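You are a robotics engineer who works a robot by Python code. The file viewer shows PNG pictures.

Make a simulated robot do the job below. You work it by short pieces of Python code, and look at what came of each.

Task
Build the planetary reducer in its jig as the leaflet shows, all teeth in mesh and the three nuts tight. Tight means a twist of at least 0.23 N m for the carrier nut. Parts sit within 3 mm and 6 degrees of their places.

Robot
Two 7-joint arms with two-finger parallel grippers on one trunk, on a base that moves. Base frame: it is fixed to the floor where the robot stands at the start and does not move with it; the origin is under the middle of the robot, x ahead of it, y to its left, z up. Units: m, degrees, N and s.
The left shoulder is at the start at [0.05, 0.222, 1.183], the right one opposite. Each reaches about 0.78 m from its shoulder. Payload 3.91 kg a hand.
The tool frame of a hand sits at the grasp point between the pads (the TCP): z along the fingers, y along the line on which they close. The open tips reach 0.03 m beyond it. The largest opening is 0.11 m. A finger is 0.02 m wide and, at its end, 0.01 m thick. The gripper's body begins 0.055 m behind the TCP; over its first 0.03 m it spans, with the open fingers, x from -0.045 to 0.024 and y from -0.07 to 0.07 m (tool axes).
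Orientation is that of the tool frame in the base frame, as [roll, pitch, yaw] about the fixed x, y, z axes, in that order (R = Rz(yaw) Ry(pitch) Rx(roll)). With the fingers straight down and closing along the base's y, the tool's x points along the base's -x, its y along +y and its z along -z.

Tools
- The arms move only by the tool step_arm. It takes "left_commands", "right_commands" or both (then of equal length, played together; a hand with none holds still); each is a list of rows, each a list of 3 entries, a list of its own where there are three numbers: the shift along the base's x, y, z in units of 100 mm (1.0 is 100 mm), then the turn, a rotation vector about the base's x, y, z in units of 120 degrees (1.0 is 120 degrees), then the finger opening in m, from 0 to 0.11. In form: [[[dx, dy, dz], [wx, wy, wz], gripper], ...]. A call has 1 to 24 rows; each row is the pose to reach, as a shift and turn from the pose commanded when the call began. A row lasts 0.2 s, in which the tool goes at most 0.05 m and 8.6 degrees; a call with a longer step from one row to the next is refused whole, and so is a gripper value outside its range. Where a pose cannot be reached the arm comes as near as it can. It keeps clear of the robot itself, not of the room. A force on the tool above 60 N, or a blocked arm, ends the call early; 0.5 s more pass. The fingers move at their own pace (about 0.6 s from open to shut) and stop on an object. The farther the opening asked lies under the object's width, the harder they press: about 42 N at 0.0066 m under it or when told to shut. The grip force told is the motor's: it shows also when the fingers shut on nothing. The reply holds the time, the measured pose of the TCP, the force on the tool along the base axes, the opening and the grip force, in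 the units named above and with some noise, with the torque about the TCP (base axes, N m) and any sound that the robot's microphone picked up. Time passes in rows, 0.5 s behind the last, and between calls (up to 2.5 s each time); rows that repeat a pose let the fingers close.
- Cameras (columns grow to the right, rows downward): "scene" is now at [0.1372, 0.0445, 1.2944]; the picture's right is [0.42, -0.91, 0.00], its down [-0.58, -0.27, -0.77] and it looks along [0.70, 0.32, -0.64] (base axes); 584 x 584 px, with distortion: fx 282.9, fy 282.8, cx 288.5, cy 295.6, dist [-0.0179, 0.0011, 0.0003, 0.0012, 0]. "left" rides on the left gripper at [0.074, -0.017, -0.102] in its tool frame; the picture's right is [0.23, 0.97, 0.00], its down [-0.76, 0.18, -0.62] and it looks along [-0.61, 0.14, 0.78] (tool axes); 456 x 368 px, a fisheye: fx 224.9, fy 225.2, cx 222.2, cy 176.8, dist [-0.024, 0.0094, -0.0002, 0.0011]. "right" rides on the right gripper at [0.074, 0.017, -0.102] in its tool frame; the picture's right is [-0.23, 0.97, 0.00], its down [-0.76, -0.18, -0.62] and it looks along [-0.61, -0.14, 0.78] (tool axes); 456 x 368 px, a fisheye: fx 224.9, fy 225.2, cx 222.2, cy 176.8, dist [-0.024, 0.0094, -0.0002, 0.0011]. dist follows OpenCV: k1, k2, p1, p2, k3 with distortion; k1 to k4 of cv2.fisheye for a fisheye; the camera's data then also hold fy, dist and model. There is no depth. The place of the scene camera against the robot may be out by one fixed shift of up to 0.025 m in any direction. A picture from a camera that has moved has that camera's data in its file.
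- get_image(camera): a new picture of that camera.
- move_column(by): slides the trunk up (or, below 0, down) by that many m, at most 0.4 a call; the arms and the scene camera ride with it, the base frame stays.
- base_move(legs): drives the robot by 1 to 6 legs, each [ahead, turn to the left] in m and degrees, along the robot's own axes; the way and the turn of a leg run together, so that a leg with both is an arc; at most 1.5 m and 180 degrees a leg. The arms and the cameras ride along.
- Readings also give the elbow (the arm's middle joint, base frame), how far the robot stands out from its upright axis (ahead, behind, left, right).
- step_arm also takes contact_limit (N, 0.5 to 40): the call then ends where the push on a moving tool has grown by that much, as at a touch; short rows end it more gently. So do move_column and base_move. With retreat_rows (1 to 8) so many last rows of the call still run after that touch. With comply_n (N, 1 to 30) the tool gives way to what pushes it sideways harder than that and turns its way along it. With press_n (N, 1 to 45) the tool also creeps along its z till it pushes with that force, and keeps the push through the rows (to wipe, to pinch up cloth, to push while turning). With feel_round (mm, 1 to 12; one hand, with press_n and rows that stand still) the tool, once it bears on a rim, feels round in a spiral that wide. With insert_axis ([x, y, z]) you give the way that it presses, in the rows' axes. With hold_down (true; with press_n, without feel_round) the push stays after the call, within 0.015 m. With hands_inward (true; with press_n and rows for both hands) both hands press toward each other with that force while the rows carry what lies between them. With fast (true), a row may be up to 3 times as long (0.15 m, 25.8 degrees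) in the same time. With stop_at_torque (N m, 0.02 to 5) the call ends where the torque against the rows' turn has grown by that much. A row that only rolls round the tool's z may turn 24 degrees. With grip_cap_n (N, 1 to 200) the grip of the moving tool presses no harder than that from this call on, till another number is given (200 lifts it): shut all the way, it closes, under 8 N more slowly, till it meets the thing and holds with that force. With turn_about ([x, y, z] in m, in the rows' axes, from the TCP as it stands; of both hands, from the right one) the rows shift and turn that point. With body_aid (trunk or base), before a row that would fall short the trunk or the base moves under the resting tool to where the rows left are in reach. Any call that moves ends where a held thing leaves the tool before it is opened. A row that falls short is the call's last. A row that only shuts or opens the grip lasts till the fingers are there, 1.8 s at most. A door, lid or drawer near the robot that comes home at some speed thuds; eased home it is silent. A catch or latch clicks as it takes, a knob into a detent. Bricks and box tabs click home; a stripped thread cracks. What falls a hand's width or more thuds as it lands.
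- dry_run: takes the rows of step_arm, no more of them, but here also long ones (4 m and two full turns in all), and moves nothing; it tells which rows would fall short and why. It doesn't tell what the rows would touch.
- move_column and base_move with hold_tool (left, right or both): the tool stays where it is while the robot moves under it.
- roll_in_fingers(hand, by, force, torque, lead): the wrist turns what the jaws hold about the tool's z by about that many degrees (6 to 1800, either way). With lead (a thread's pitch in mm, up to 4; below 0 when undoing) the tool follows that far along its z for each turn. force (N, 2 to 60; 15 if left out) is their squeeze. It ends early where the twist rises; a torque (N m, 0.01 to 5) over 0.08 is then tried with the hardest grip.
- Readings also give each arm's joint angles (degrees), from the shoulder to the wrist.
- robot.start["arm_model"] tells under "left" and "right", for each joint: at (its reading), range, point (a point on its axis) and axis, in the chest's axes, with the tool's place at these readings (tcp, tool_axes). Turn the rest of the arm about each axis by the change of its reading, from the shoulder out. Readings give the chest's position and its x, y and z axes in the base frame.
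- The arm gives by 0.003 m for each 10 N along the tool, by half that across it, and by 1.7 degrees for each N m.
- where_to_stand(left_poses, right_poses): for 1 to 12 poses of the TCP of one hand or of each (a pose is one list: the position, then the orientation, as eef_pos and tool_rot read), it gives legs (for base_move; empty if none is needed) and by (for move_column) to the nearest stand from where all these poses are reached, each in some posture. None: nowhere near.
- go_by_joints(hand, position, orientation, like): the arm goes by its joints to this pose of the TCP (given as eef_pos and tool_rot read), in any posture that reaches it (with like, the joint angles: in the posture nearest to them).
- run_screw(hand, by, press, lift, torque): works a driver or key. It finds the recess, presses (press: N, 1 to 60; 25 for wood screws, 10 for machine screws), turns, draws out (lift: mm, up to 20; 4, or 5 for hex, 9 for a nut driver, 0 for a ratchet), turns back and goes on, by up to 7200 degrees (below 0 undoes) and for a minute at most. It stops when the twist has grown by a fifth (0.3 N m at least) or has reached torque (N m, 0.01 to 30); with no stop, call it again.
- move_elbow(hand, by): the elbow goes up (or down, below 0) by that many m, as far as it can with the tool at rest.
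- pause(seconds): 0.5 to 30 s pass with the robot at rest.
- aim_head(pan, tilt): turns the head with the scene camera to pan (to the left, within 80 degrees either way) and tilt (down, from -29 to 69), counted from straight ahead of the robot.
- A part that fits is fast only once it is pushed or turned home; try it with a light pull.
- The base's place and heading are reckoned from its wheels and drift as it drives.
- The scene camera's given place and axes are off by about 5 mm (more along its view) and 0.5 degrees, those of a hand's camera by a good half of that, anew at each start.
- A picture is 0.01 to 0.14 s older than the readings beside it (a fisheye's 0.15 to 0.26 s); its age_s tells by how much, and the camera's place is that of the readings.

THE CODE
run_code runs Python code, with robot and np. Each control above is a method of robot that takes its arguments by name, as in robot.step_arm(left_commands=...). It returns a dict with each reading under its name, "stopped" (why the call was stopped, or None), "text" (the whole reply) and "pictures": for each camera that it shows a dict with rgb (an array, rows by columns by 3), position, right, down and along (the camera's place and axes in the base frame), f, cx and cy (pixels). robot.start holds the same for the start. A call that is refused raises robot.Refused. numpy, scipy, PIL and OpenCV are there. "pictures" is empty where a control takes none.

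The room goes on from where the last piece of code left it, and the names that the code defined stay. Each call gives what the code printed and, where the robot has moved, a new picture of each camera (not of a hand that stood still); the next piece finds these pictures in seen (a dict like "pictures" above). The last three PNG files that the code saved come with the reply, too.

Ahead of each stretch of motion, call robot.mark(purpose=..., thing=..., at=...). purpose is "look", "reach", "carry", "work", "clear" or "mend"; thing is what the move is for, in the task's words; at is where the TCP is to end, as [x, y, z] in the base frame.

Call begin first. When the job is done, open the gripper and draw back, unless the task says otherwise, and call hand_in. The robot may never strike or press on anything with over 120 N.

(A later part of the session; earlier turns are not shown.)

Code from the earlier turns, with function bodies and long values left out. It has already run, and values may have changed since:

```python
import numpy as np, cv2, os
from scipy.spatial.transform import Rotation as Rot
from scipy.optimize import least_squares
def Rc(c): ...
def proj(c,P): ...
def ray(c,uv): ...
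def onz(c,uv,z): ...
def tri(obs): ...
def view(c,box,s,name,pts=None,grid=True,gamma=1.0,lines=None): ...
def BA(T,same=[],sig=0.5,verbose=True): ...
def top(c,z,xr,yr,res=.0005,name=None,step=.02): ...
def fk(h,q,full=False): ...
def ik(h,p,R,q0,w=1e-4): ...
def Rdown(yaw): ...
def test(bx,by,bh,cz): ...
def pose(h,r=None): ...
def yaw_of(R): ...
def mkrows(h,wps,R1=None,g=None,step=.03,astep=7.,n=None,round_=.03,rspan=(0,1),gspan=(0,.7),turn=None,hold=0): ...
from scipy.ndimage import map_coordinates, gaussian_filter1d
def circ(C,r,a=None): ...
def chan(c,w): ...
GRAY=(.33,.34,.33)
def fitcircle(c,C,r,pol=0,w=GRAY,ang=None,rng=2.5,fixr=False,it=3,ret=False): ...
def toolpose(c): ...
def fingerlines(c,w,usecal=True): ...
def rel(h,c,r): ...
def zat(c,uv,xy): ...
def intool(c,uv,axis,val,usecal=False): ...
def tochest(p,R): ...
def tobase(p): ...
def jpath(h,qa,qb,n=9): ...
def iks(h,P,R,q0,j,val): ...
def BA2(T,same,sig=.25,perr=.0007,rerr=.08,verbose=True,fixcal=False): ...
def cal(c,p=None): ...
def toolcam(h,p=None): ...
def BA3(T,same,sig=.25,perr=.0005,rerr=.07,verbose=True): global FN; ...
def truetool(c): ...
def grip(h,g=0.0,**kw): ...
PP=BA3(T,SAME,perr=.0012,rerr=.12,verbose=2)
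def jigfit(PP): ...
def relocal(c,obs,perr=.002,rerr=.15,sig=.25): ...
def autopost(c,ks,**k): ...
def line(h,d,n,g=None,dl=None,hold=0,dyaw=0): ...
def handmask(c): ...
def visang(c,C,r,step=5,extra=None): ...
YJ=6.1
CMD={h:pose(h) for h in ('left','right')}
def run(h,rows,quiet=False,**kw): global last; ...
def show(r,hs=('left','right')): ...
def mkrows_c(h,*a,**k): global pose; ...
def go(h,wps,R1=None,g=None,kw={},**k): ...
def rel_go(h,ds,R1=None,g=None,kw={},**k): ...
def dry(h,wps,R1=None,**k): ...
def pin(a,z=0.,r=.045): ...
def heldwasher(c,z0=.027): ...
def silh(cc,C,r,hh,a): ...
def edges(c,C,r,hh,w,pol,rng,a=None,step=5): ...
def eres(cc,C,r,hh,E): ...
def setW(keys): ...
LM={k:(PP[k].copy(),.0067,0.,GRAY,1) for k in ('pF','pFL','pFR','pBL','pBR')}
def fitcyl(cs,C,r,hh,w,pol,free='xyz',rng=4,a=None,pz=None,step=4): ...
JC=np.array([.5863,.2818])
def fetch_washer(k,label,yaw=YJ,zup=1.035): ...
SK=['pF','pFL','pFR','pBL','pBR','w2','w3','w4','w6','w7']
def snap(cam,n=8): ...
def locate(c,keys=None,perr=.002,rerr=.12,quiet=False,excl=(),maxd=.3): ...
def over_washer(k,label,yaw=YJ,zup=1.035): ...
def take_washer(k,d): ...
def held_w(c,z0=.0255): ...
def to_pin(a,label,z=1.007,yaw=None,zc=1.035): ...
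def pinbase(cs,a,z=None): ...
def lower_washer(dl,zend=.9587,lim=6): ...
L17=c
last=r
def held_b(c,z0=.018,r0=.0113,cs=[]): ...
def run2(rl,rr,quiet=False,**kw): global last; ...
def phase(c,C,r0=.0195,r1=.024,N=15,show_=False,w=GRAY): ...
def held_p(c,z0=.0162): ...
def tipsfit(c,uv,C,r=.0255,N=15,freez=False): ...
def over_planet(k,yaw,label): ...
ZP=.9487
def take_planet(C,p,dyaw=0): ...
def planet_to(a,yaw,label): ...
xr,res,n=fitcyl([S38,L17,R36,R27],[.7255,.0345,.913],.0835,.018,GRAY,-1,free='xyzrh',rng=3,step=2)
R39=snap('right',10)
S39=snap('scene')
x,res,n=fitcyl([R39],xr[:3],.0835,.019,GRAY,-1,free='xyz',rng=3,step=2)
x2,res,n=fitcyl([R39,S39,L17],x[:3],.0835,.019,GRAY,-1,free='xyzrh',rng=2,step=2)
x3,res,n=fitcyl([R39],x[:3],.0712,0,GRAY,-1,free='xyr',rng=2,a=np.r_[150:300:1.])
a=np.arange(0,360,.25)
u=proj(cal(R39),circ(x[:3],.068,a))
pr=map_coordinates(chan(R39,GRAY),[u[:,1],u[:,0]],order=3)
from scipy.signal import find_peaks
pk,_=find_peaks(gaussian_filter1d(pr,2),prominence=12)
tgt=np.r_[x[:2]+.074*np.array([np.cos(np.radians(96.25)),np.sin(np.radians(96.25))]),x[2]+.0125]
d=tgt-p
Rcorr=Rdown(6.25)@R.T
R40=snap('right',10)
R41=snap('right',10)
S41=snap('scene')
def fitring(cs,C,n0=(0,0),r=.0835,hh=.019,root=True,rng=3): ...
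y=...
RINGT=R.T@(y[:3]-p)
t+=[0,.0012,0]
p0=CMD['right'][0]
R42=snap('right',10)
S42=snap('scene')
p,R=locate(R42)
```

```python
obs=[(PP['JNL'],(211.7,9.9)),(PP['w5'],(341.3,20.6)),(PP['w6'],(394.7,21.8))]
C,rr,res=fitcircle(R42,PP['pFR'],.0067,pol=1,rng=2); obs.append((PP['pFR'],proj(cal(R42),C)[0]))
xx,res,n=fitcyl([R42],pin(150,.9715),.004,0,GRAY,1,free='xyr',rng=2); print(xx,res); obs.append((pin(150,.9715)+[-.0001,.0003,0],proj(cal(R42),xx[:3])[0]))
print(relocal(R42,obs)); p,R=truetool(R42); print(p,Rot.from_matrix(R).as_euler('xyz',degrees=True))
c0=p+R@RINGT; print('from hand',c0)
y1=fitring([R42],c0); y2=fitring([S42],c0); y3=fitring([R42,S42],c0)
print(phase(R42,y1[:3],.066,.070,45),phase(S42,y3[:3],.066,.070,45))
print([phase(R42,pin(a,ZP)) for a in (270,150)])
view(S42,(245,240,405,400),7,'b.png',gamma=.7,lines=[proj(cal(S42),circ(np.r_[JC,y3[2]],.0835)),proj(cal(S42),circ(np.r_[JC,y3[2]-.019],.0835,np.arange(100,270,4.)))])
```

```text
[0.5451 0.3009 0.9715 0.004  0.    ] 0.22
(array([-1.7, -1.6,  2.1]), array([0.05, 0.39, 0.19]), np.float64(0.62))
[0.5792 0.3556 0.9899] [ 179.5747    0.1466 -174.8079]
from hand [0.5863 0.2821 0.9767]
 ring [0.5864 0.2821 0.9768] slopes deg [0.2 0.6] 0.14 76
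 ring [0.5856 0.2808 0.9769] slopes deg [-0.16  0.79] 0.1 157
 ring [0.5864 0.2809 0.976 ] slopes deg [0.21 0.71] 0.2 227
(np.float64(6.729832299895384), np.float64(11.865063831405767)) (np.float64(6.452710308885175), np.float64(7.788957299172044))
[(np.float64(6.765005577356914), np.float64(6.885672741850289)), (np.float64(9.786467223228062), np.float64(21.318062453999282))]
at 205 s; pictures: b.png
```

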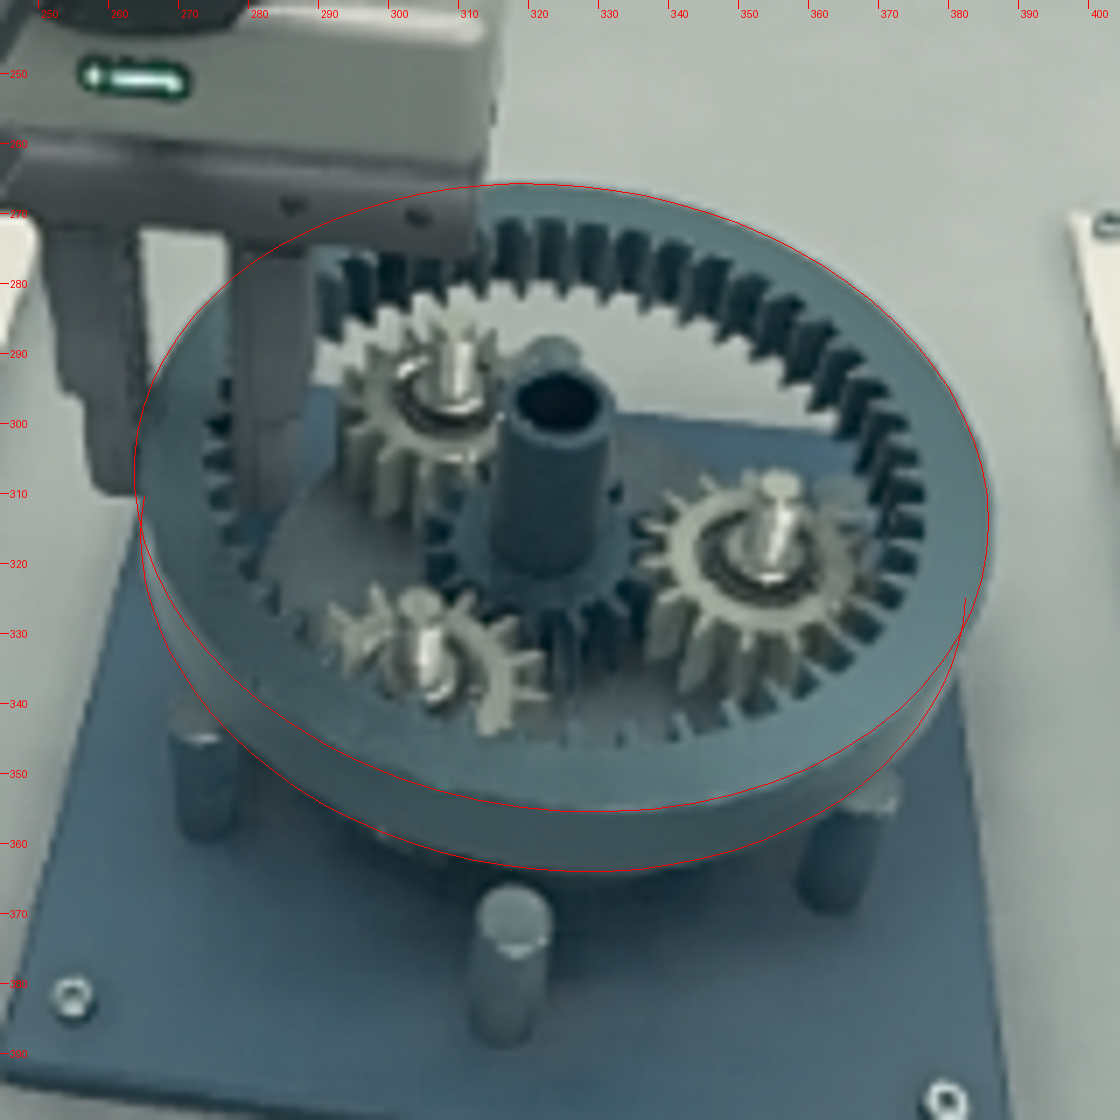

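```python
rows=[]
for k in range(1,11):
    u=min(1,k/2); rows.append([[-.0005*10*u,.0007*10*u,-.030*10*k/10],[-.6*u/120,0,.6*u/120],0.0])
r=run('right',rows,contact_limit=9)
R43=snap('right',10); S43=snap('scene'); locate(S43,['pF','w3','w4','w7'],perr=.0005,rerr=.03)
y3=fitring([S43],np.r_[JC,last['right_eef_pos'][2]-.012])
view(R43,(0,20,280,240),5,'a.png',gamma=.7); view(S43,(245,250,405,400),7,'b.png',gamma=.7)
```

```text
t 207.4 stopped: stopped in row 8 (right hand): the force on the tool changed by as much as was asked; the commanded pose now lies on the row's line, as far along as the tool got
  right [0.5795, 0.3565, 0.9741] [-179.1, -0.1, -174.2] F [-0.5, 0.5, -9.6] T [0.72, -0.01, 0.0] w 0.0192 g 41.6 q [88, 2, -92, 81, -92, 88, -100]
   meas-cmd [0. 0. 0.]
located scene {'pF': 0.3, 'w3': 0.1, 'w4': 0.1, 'w7': 0.1} [0.2 0.2 0.2] [ 0.01 -0.01 -0.02] [0.23 0.05]
 ring [0.5849 0.2823 0.9642] slopes deg [-7.79 -0.41] 0.14 157
at 207 s; pictures: scene, right, a.png, b.png
```

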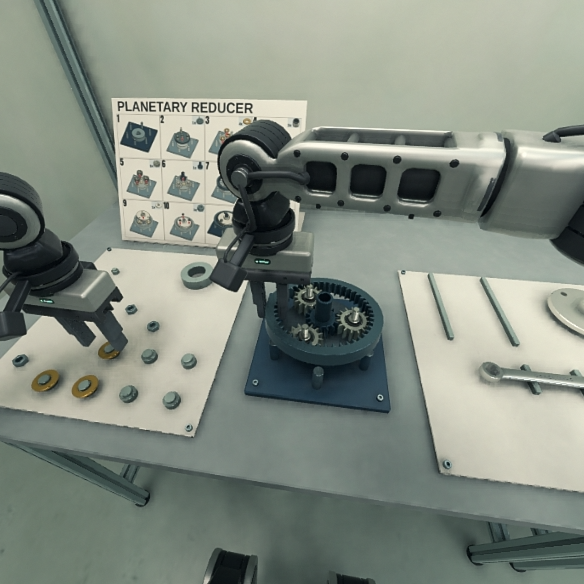

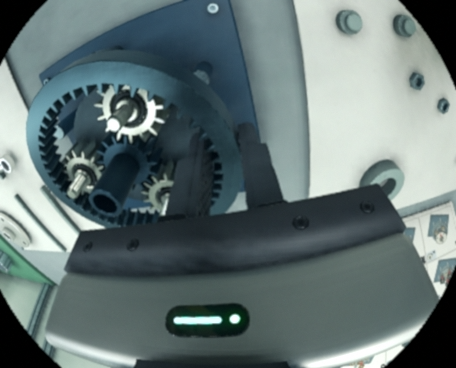

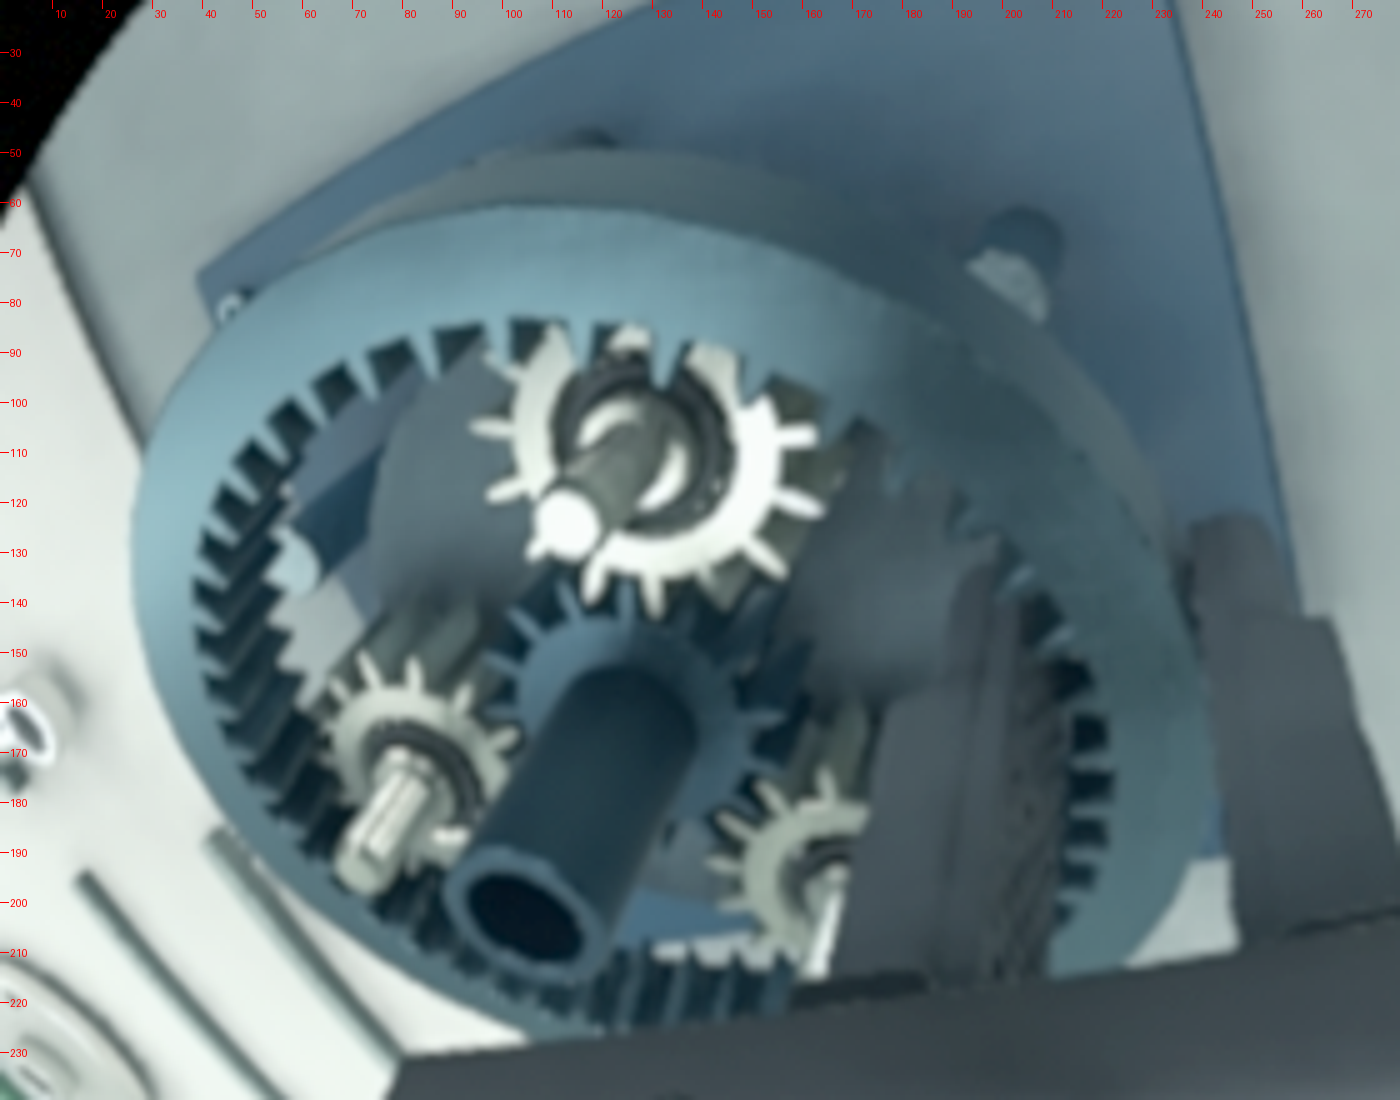

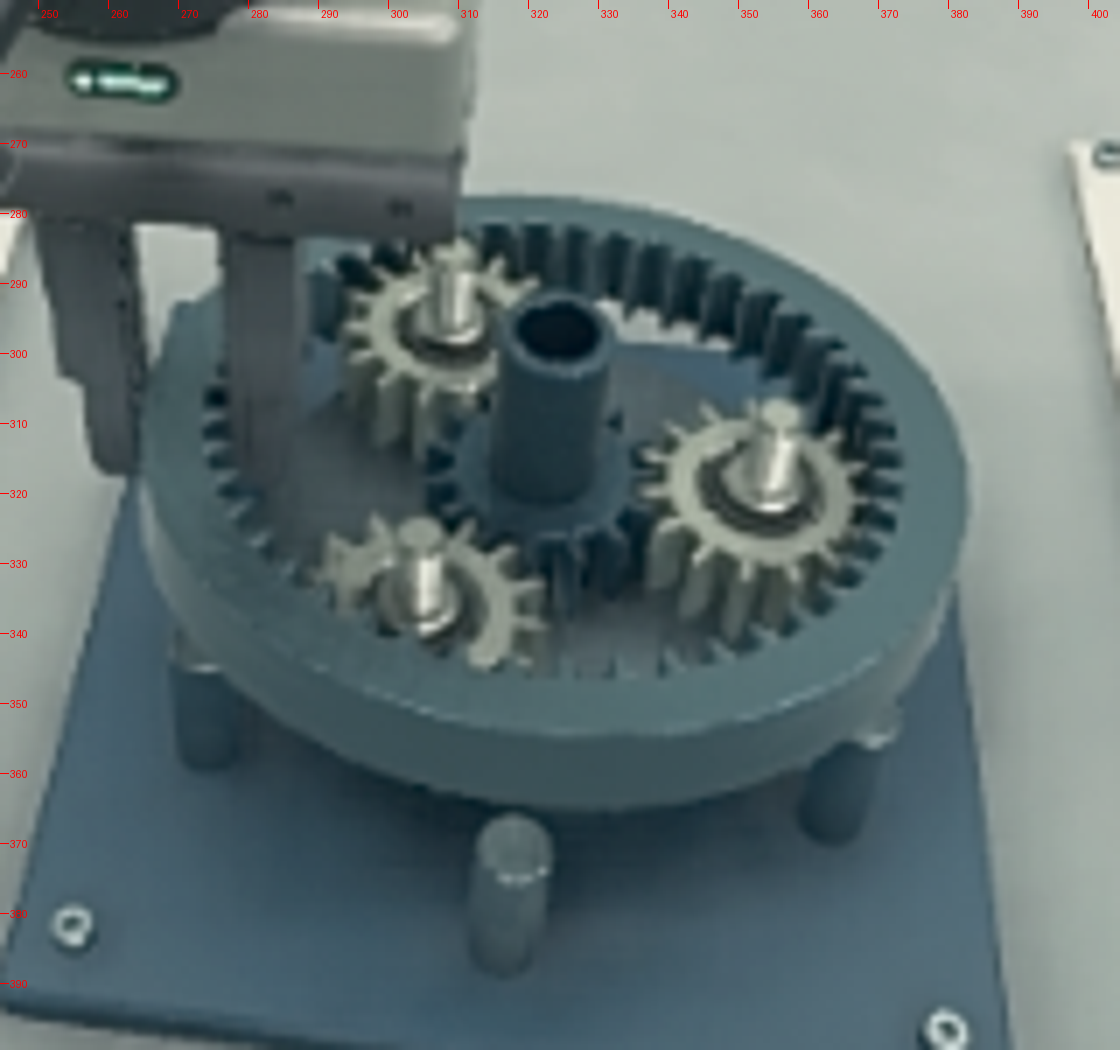

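```python
import inspect
S44=snap('scene',16); R44=snap('right',16)
locate(S44,SK,perr=.0007,rerr=.05)
xr=fitring([S44],[.5849,.2823,.9642],(np.radians(-7.8),0))
u=proj(cal(S44),np.array([[JC[0],JC[1],.95]]))[0]; print(u)
view(S44,(int(u[0])-70,int(u[1])-70,int(u[0])+70,int(u[1])+70),7,'a.png',gamma=.8)
view(R44,(0,0,456,368),2,'b.png',gamma=.8)
print(pose('right'))
```

```text
located scene {'pF': 0.32, 'pFL': 0.29, 'pFR': 0.28, 'pBL': 0.48, 'w3': 0.1, 'w4': 0.1, 'w7': 0.1} [0.3 0.3 0.1] [ 0.02 -0.02 -0.04] [0.25 0.05]
 ring [0.5851 0.2824 0.964 ] slopes deg [-7.77 -0.46] 0.12 160
[322.5214 316.2047]
(array([0.5795, 0.3565, 0.9741]), array([[-0.9949, -0.1011, -0.0001],
       [-0.1011,  0.9948, -0.0158],
       [ 0.0017, -0.0157, -0.9999]]))
at 207 s; pictures: a.png, b.png
```

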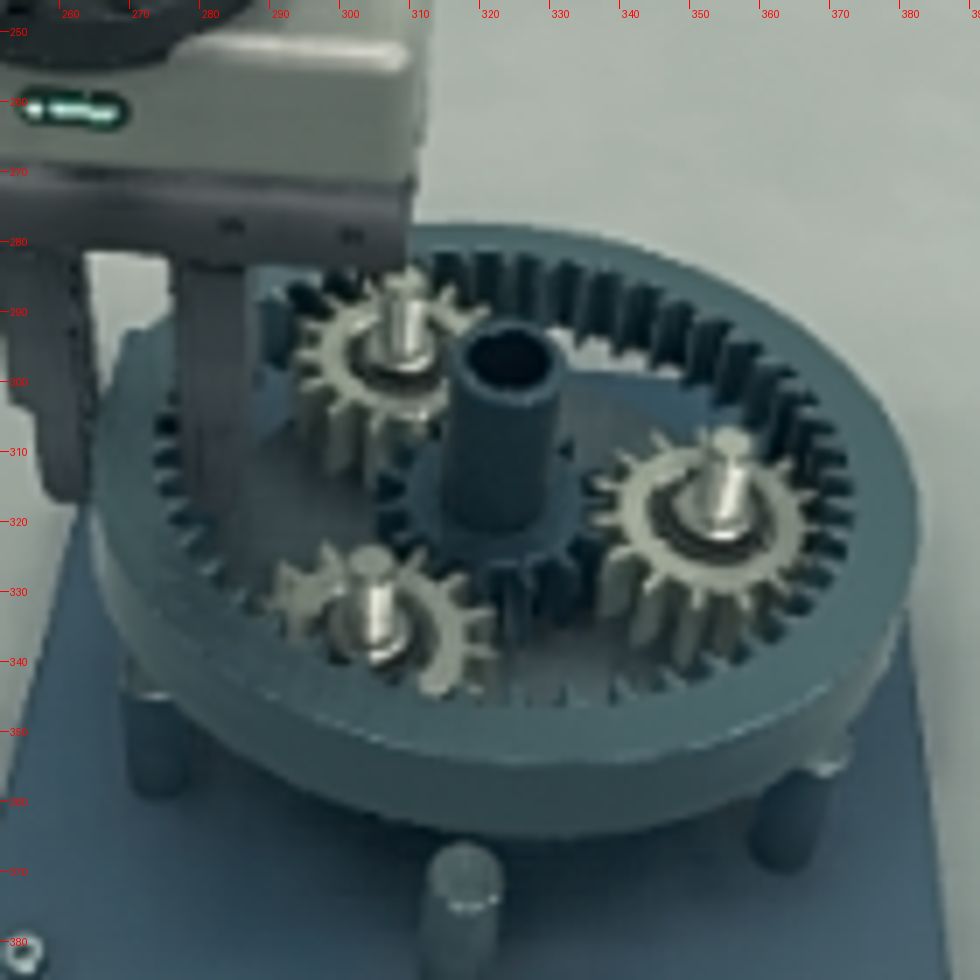

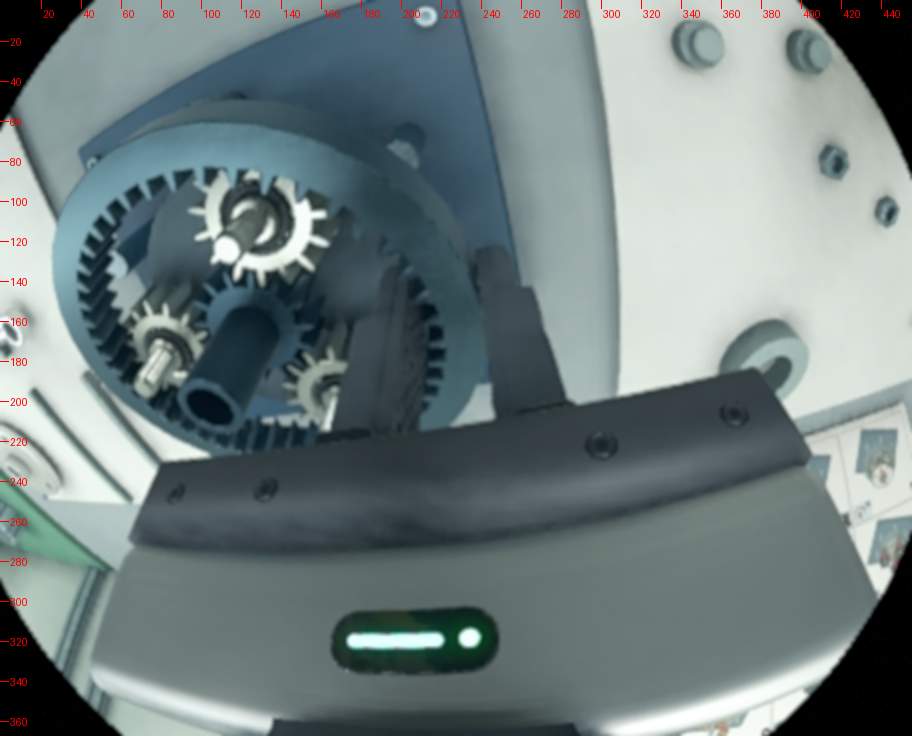

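```python
print(LM.keys(), PP.keys())
R44['err']=np.zeros(6)
cc=cal(R44)
L=[proj(cc,circ(pin(a,ZP),.0255)) for a in (30,150,270)]+[proj(cc,circ(pin(a,.9715),.005)) for a in (30,150,270)]+[proj(cc,circ([JC[0],JC[1],.9905],.0118))]
view(R44,(20,40,240,240),5,'a.png',gamma=.7,lines=L)
view(R44,(80,65,190,155),10,'b.png',gamma=.8)
```

```text
dict_keys(['pF', 'pFL', 'pFR', 'pBL', 'pBR', 'w3', 'w4', 'w7', 'c0']) dict_keys(['pF', 'pFL', 'pFR', 'pBL', 'pBR', 'sunT', 'RmNL', 'LmNR', 'LmFL', 'w1', 'w2', 'w3', 'w4', 'w5', 'w6', 'w7', 'JFL', 'JNL', 'JNR', 'LmFR', 'sA', 'sB', 'sC', 's0', 'N2', 'B3'])
at 207 s; pictures: a.png, b.png
```

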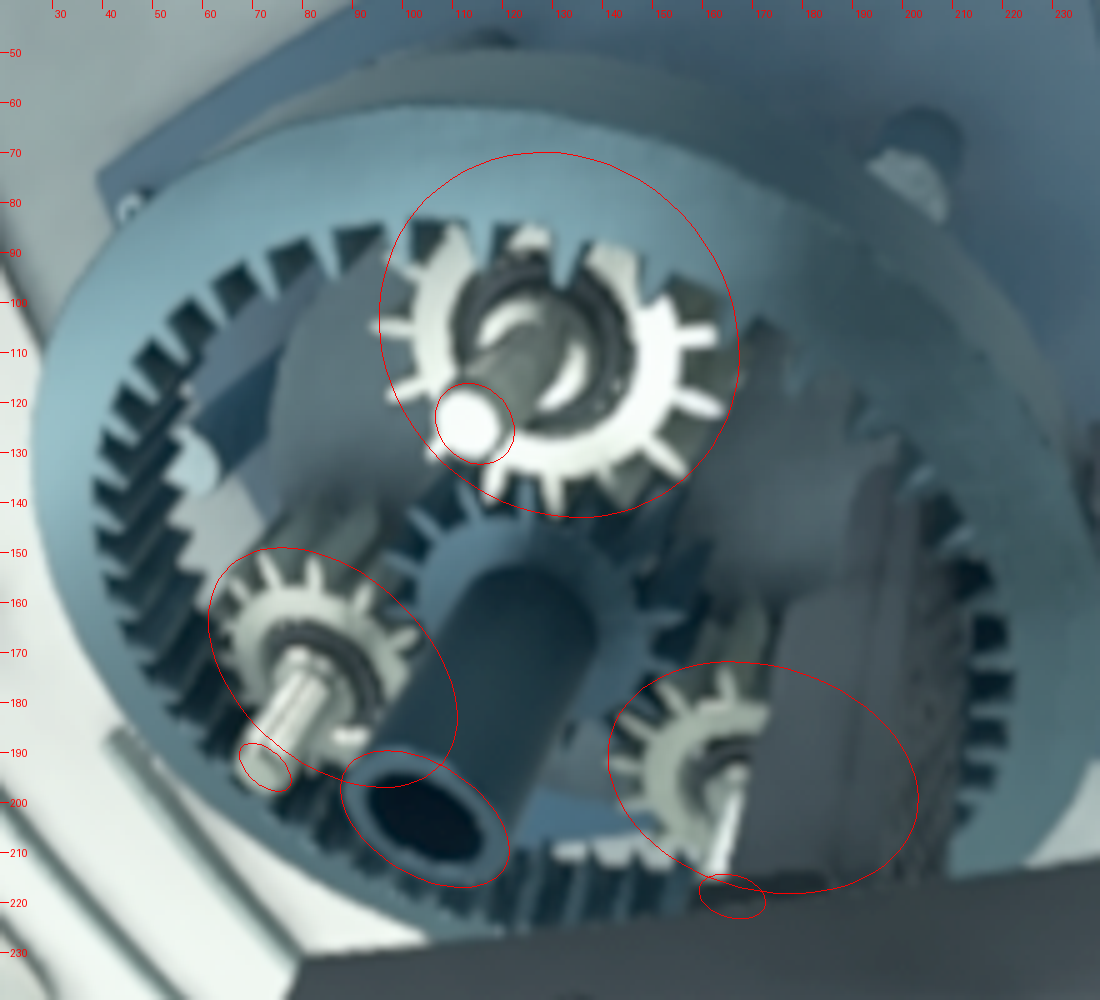

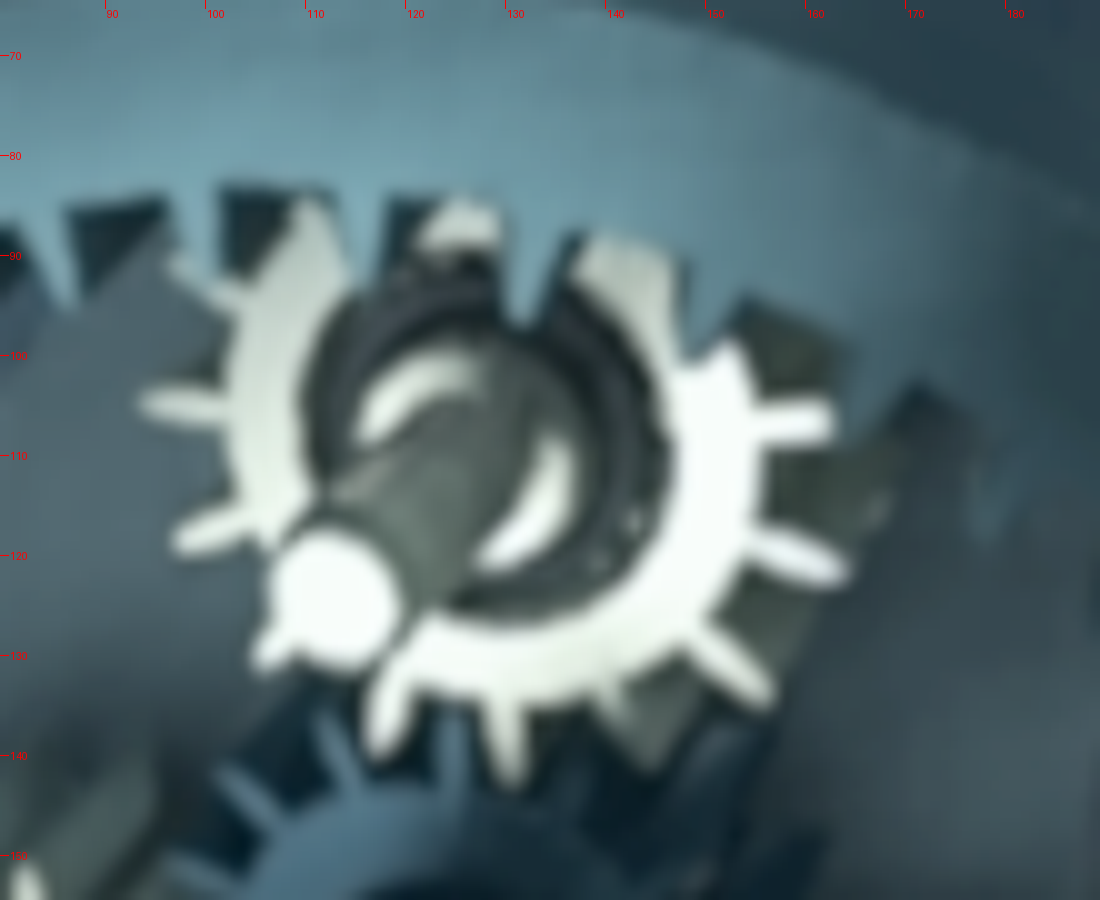

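```python
print(LM['pF'],LM['pFL'],LM['pBL'])
print({k:np.round(v,4) for k,v in PP.items()})
view(R44,(25,80,125,210),8,'a.png',gamma=.6)
view(R44,(140,90,245,225),8,'b.png',gamma=.5)
view(R44,(150,0,456,130),3,'c.png',gamma=1)
```

```text
(array([0.5093, 0.2737, 0.929 ]), 0.0067, 0.0, (0.33, 0.34, 0.33), 1) (array([0.5405, 0.3444, 0.9291]), 0.0067, 0.0, (0.33, 0.34, 0.33), 1) (array([0.6169, 0.3526, 0.9291]), 0.0067, 0.0, (0.33, 0.34, 0.33), 1)
{'pF': array([0.5093, 0.2737, 0.929 ]), 'pFL': array([0.5405, 0.3444, 0.9291]), 'pFR': array([0.5547, 0.2111, 0.9291]), 'pBL': array([0.6169, 0.3526, 0.9291]), 'pBR': array([0.6313, 0.2193, 0.9291]), 'sunT': array([0.5197, 0.0242, 0.9456]), 'RmNL': array([0.4472, 0.1064, 0.8884]), 'LmNR': array([0.4133, 0.4243, 0.8885]), 'LmFL': array([0.7275, 0.7922, 0.8884]), 'w1': array([0.4402, 0.4628, 0.8991]), 'w2': array([0.4334, 0.5266, 0.8992]), 'w3': array([0.4266, 0.5901, 0.8991]), 'w4': array([0.4196, 0.6543, 0.8992]), 'w5': array([0.5022, 0.4694, 0.8993]), 'w6': array([0.4952, 0.5332, 0.8991]), 'w7': array([0.4883, 0.5969, 0.8993]), 'JFL': array([0.6626, 0.3771, 0.8954]), 'JNL': array([0.4908, 0.3585, 0.8955]), 'JNR': array([0.5093, 0.1869, 0.8955]), 'LmFR': array([0.7632, 0.4607, 0.8885]), 'sA': array([0.6424, 0.5625, 0.9612]), 'sB': array([0.7207, 0.5709, 0.9612]), 'sC': array([0.6889, 0.4992, 0.9612]), 's0': array([0.6831, 0.5439, 0.9341]), 'N2': array([0.5754, 0.6235, 0.8914]), 'B3': array([0.6866, 0.7458, 0.9042])}
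at 207 s; pictures: a.png, b.png, c.png
```

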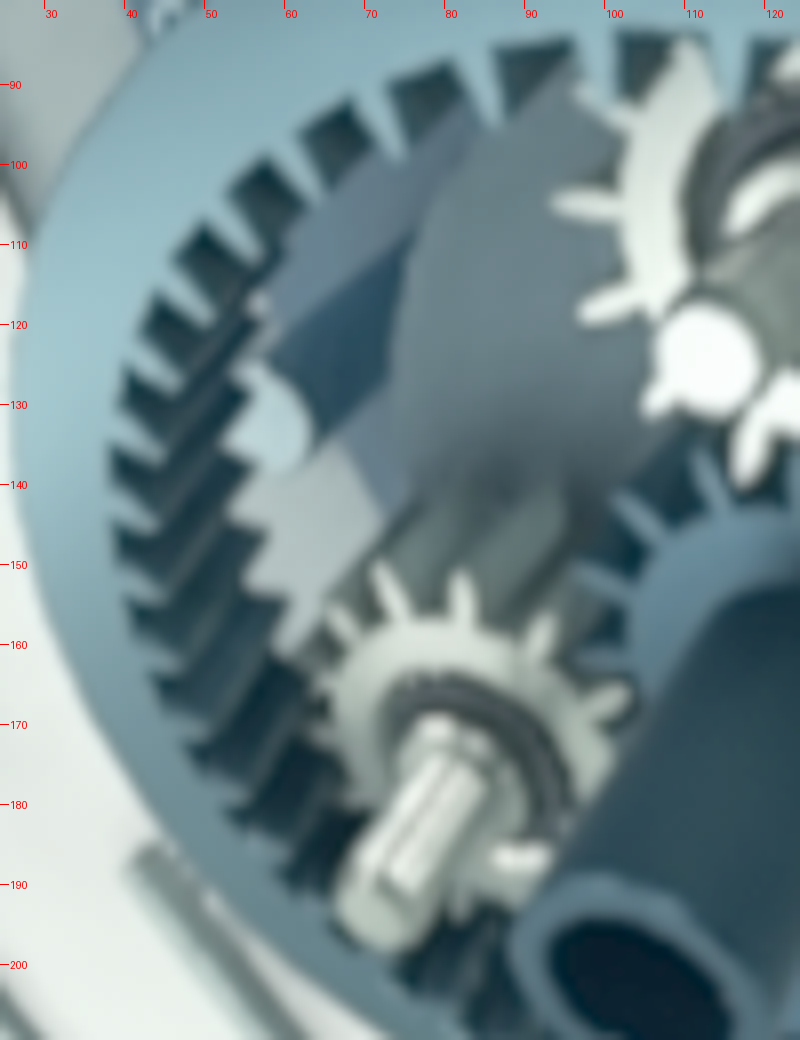

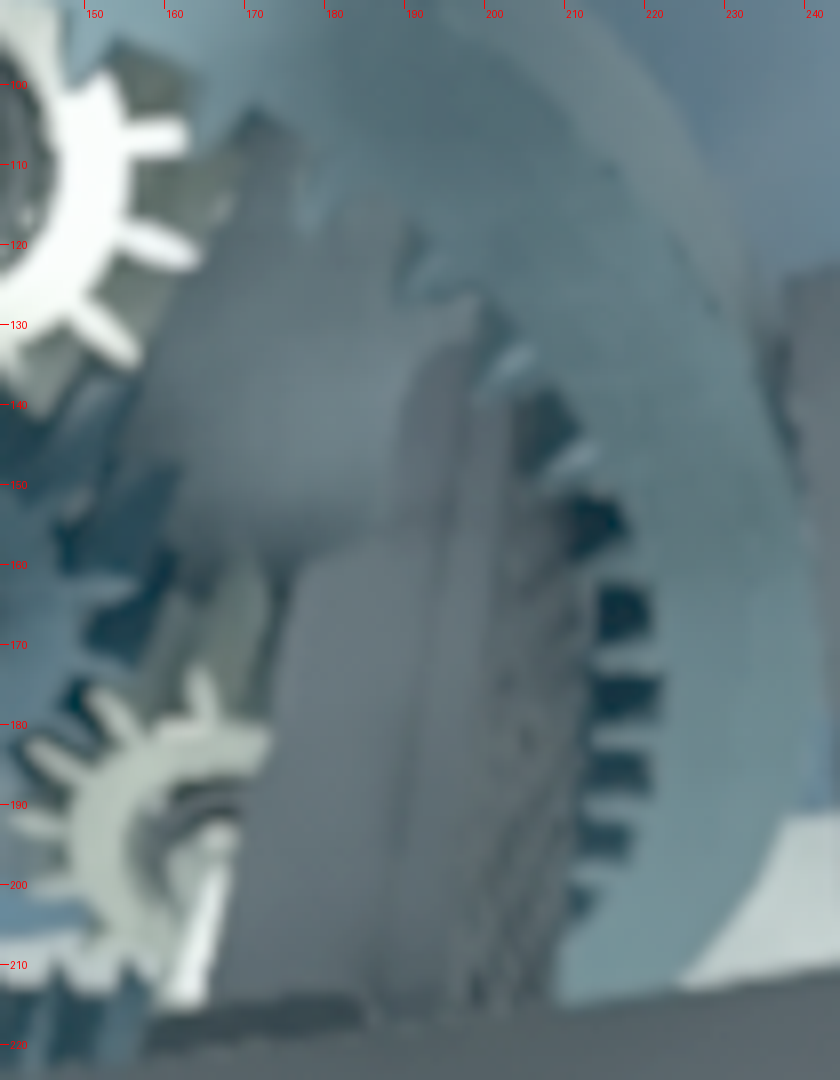

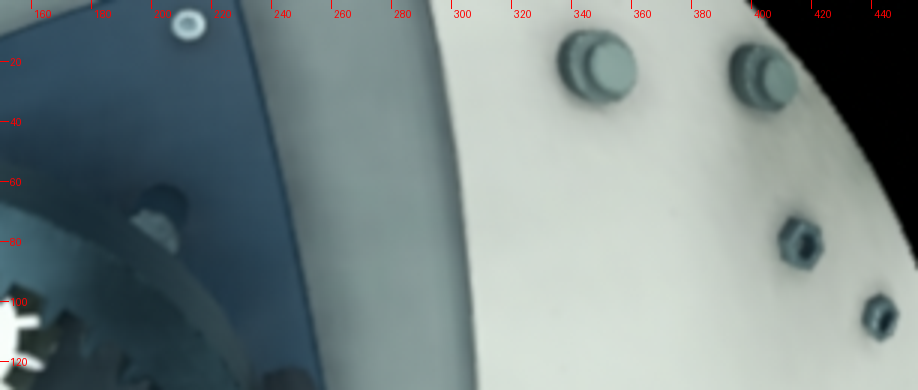

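```python
obs=[(PP['JNL'],(212.3,7.8)),(PP['w5'],(353.3,22.3)),(PP['w6'],(408.7,25.7)),(pin(150,.9715),(112.8,124.3)),([JC[0],JC[1],.9905],(104.7,203.2)),(pin(270,.9715),(72,193))]
print(relocal(R44,obs))
cc=cal(R44)
for P,uv in obs: print(np.round(proj(cc,[P])[0]-uv,2))
p,R=truetool(R44); print(p,Rot.from_matrix(R).as_euler('xyz',degrees=True))
uv=np.array([(93.5,104.7),(96.7,119.2),(105,131),(117.2,140),(130.8,142.8),(156.7,134.8),(164.3,121.8),(96.5,90.5)])
C150,ph150=tipsfit(R44,uv,pin(150,ZP))
uv=np.array([(65.7,154.6),(71.5,149.7),(82,150.5),(93,156.3),(103.3,165.3)])
C270,ph270=tipsfit(R44,uv,pin(270,ZP))
uv=np.array([(164.3,172.8),(150.5,175.3),(142.5,182),(141,192.2)])
C30,ph30=tipsfit(R44,uv,pin(30,ZP))
# ring: roots of teeth on top face (middle of gap) in R44
roots=np.array([(219,188.5-2.5),(221.8,176.5),(220.5,165.5),(216.5,154.3),(158.5,96.5),(141.5,88.5),(123.3,84.3),(106.8,83.2),(91,84.5),(76.7,88.3),(65,93.5),(55.2,101),(48,109.7),(42.8,119.5),(39.6,129),(38.3,139),(38.5,148)])
tips=np.array([(86.6,95.5),(74.6,99.8),(65.2,104.7),(57.5,112),(51.2,120),(47,129),(131.5,97.3),(148.8,101.3),(178,119.3)])
def ringpts(x,r,a,dz=0):
    Rr=Rot.from_rotvec([x[4],-x[3],0]).as_matrix()
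    P=np.c_[r*np.cos(np.radians(a)),r*np.sin(np.radians(a)),0*a+dz]
    return x[:3]+P@Rr.T
def ang_on(c,uv,x):
    P=onz(cal(c),uv,x[2])
    for i in range(5):
        z=x[2]+(P[:,:2]-x[:2])@x[3:5]; P=np.array([onz(cal(c),[u],zz)[0] for u,zz in zip(uv,z)])
    d=P-x[:3]; return np.degrees(np.arctan2(d[:,1],d[:,0])),np.linalg.norm(d,axis=1)
a,r=ang_on(R44,roots,xr); print(np.round(a,1),np.round(a%8,1),np.round(r*1000,1))
a2,r2=ang_on(R44,tips,xr); print(np.round(a2,1),np.round(a2%8,1),np.round(r2*1000,1))
A=np.arange(0,361,3.)
view(R44,(20,40,250,240),5,'a.png',gamma=.7,lines=[proj(cc,ringpts(xr,rr,A)) for rr in(.0835,.0712,.0645)]+[proj(cc,ringpts(xr,.0835,A,-.019))])
cs=cal(S44)
view(S44,(252,256,392,386),7,'b.png',gamma=.7,lines=[proj(cs,ringpts(xr,rr,A)) for rr in(.0835,.0712)]+[proj(cs,ringpts(xr,.0835,A,-.019))])
```

```text
(array([0.1, 0.2, 0.1]), array([-0.06,  0.03,  0.06]), np.float64(1.04))
[-0.22  0.13]
[-0.12 -0.47]
[0.15 0.32]
[ 1.04 -0.2 ]
[-1.01  0.54]
[ 0.19 -0.19]
[0.5797 0.3568 0.9743] [-179.1462   -0.0243 -174.2276]
 tips: centre [0.5453 0.2992 0.9487] r 0.0258 phase 9.8 rms 0.31
 tips: centre [0.5921 0.2368 0.9487] r 0.0255 phase 11.2 rms 0.47
 tips: centre [0.6242 0.3083 0.9487] r 0.0263 phase 8.9 rms 0.52
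[  73.5   81.    88.8   96.3  136.4  144.4  152.7  160.6  168.9  177.5 -174.3 -165.6 -157.  -148.  -139.4 -130.6 -122.7] [1.5 1.  0.8 0.3 0.4 0.4 0.7 0.6 0.9 1.5 1.7 2.4 3.  4.  4.6 5.4 5.3] [70.4 71.4 71.1 70.4 68.6 68.8 68.3 67.8 67.4 67.1 67.1 66.9 66.6 66.5 66.9 67.3 68. ]
[ 173.2 -178.1 -170.2 -161.5 -152.5 -143.3  147.8  139.2  122.8] [5.2 5.9 5.8 6.5 7.5 0.7 3.8 3.2 2.8] [61.4 61.  61.1 60.7 60.8 61.  62.1 63.6 63.9]
at 207 s; pictures: a.png, b.png
```

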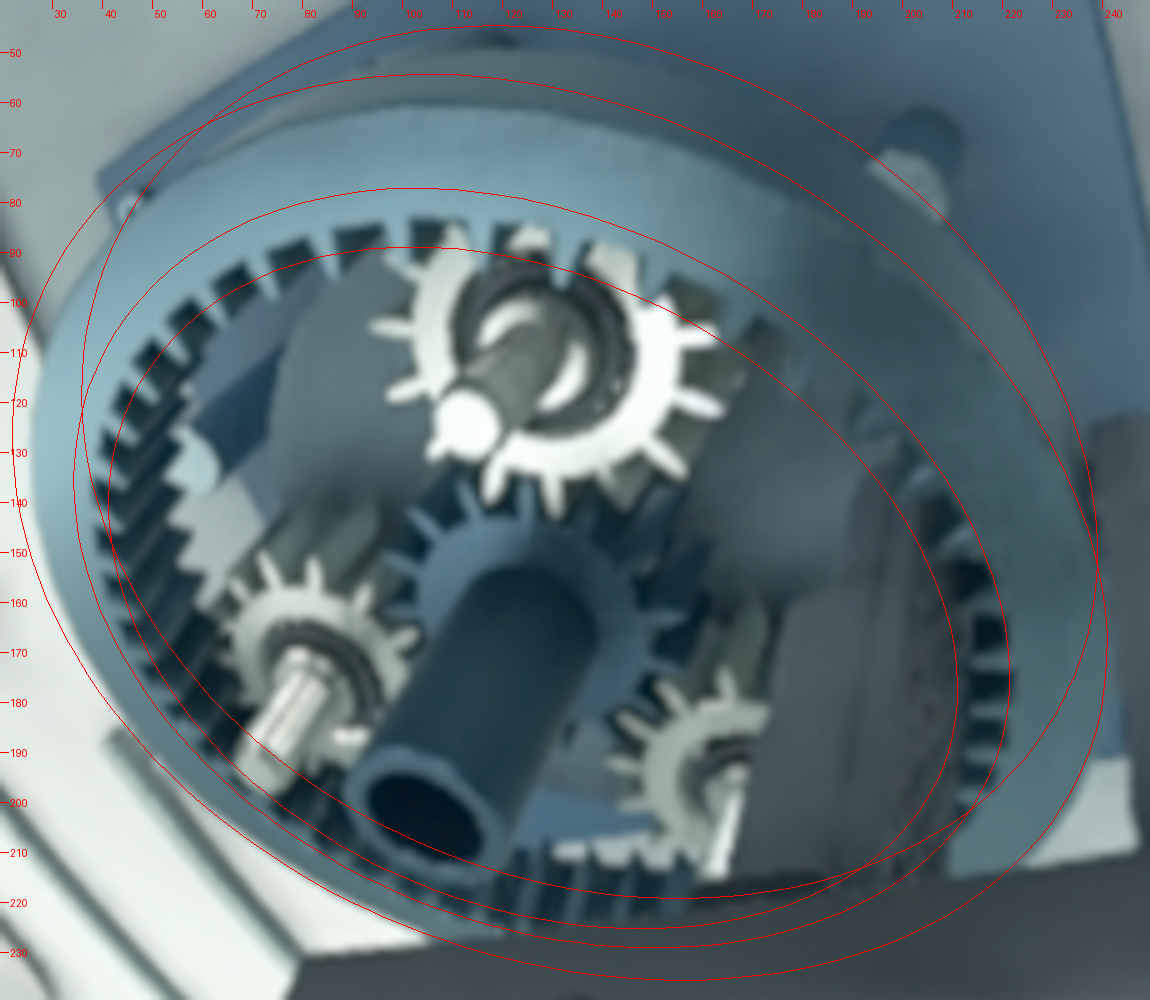

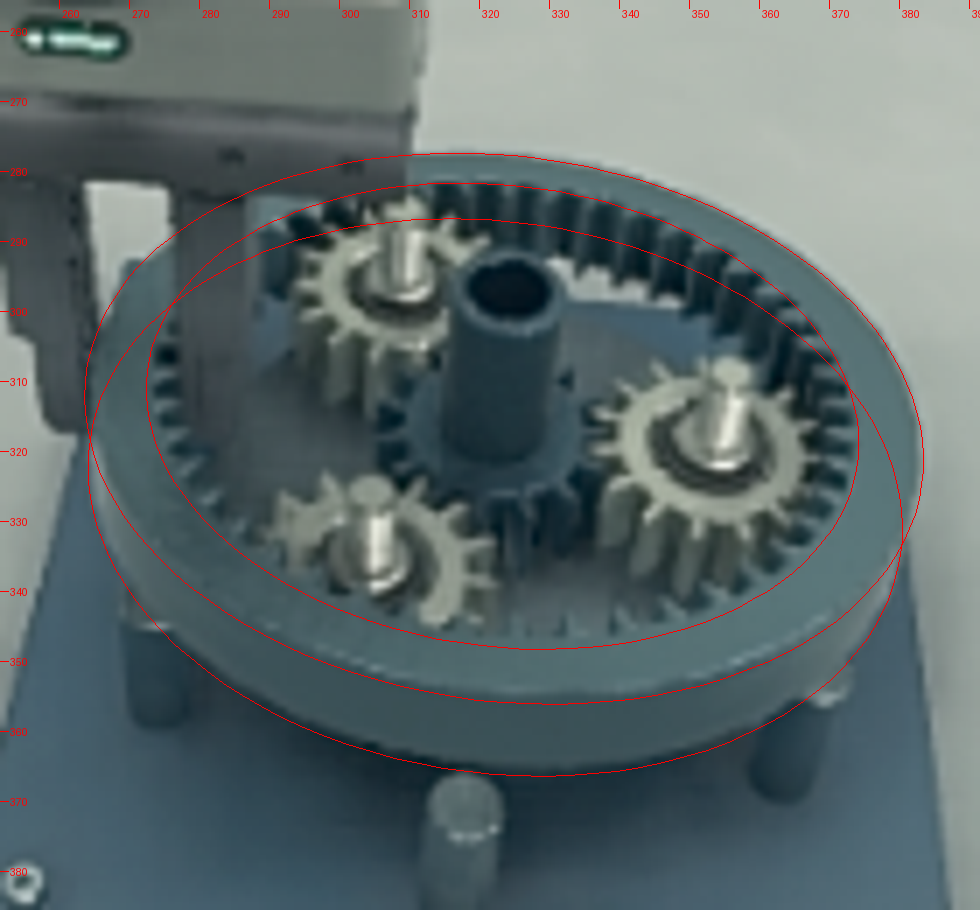

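```python
kr=np.round((np.unwrap(np.radians(a))*180/np.pi-0.5)/8); kr=np.array([9,10,11,12,17,18,19,20,21,22,23,24,25,26,27,28,29.])
kt=np.array([21.5,22.5,23.5,24.5,25.5,26.5,18.5,17.5,15.5])
def edgepts(c,x,r,dz,A,rng=2.5,thr=.8):
    cc=cal(c); u=proj(cc,ringpts(x,r,A,dz)); t=proj(cc,ringpts(x,r,A+.1,dz))-u; t/=np.linalg.norm(t,axis=1)[:,None]; n=np.c_[t[:,1],-t[:,0]]
    s=np.arange(-rng-1,rng+1.01,.1); X=u[:,None,:]+s[None,:,None]*n[:,None,:]
    g=np.abs(gaussian_filter1d(map_coordinates(chan(c,GRAY),[X[...,1],X[...,0]],order=3,mode='nearest'),4,axis=1,order=1)); g[:,:10]=0;g[:,-10:]=0
    j=g.argmax(1); ok=(j>10)&(j<len(s)-11)&(g.max(1)>thr)
    return cc,r,dz,A[ok],(u+s[j][:,None]*n)[ok],n[ok]
def f0(y): return np.r_[(proj(cc,ringpts(y,y[6],y[5]+kr*8))-roots).ravel(),(proj(cc,ringpts(y,y[7],y[5]+kt*8))-tips).ravel(),(y[6]-.0712)/.0003,(y[7]-.0645)/.001]
cc=cal(R44)
s=least_squares(f0,np.r_[xr,0.5,.0712,.0645],x_scale=[.001]*3+[.01]*2+[.5,.001,.001],loss='soft_l1',f_scale=.5); y=s.x; print(y,np.degrees(y[3:5]),np.median(np.abs(s.fun)))
y=np.r_[y,.0835]
for rng in (3,2,1.3):
    Es=[edgepts(S44,y,y[8],0,np.r_[np.arange(-90,25,2.),np.arange(95,125,2.)],rng),edgepts(S44,y,y[8],-.019,np.arange(150,240,2.),rng),edgepts(S44,y,y[8],0,np.arange(150,240,2.),rng,.3),edgepts(R44,y,y[8],0,np.r_[np.arange(50,72,2.),np.arange(150,290,2.)],rng,.3)]
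    f=lambda y:np.r_[f0(y)*.7,np.concatenate([((proj(c_,ringpts(y,y[8],A_,dz))-E)*n).sum(1) for c_,r_,dz,A_,E,n in Es]),(y[8]-.0835)/.0002]
    s=least_squares(f,y,x_scale=[.001]*3+[.01]*2+[.5,.001,.001,.001],loss='cauchy',f_scale=.4); y=s.x; print(y,np.degrees(y[3:5]),np.median(np.abs(s.fun)),[len(e[3]) for e in Es])
view(R44,(20,40,250,240),5,'a.png',gamma=.7,lines=[proj(cc,ringpts(y,rr,A)) for rr in(y[8],y[6],y[7])]+[proj(cc,ringpts(y,y[8],A,-.019))])
view(S44,(252,256,392,386),7,'b.png',gamma=.7,lines=[proj(cs,ringpts(y,rr,A)) for rr in(y[8],y[6])]+[proj(cs,ringpts(y,y[8],A,-.019))])
YR=y
```

```text
[ 0.5897  0.282   0.9621 -0.1193 -0.0247  2.8616  0.0712  0.0652] [-6.8339 -1.4166] 0.2132443026416979
[ 0.5892  0.282   0.9611 -0.1418 -0.0124  2.6266  0.0711  0.065   0.084 ] [-8.1253 -0.7095] 0.27252528644540297 [70, 43, 42, 78]
[ 0.5892  0.2821  0.9611 -0.1416 -0.0121  2.6652  0.0711  0.065   0.0841] [-8.1115 -0.6929] 0.26221488590385755 [72, 41, 43, 79]
[ 0.589   0.2822  0.9613 -0.1406 -0.0114  2.6683  0.071   0.0648  0.084 ] [-8.0561 -0.6534] 0.231465076900148 [70, 41, 43, 77]
at 207 s; pictures: a.png, b.png
```

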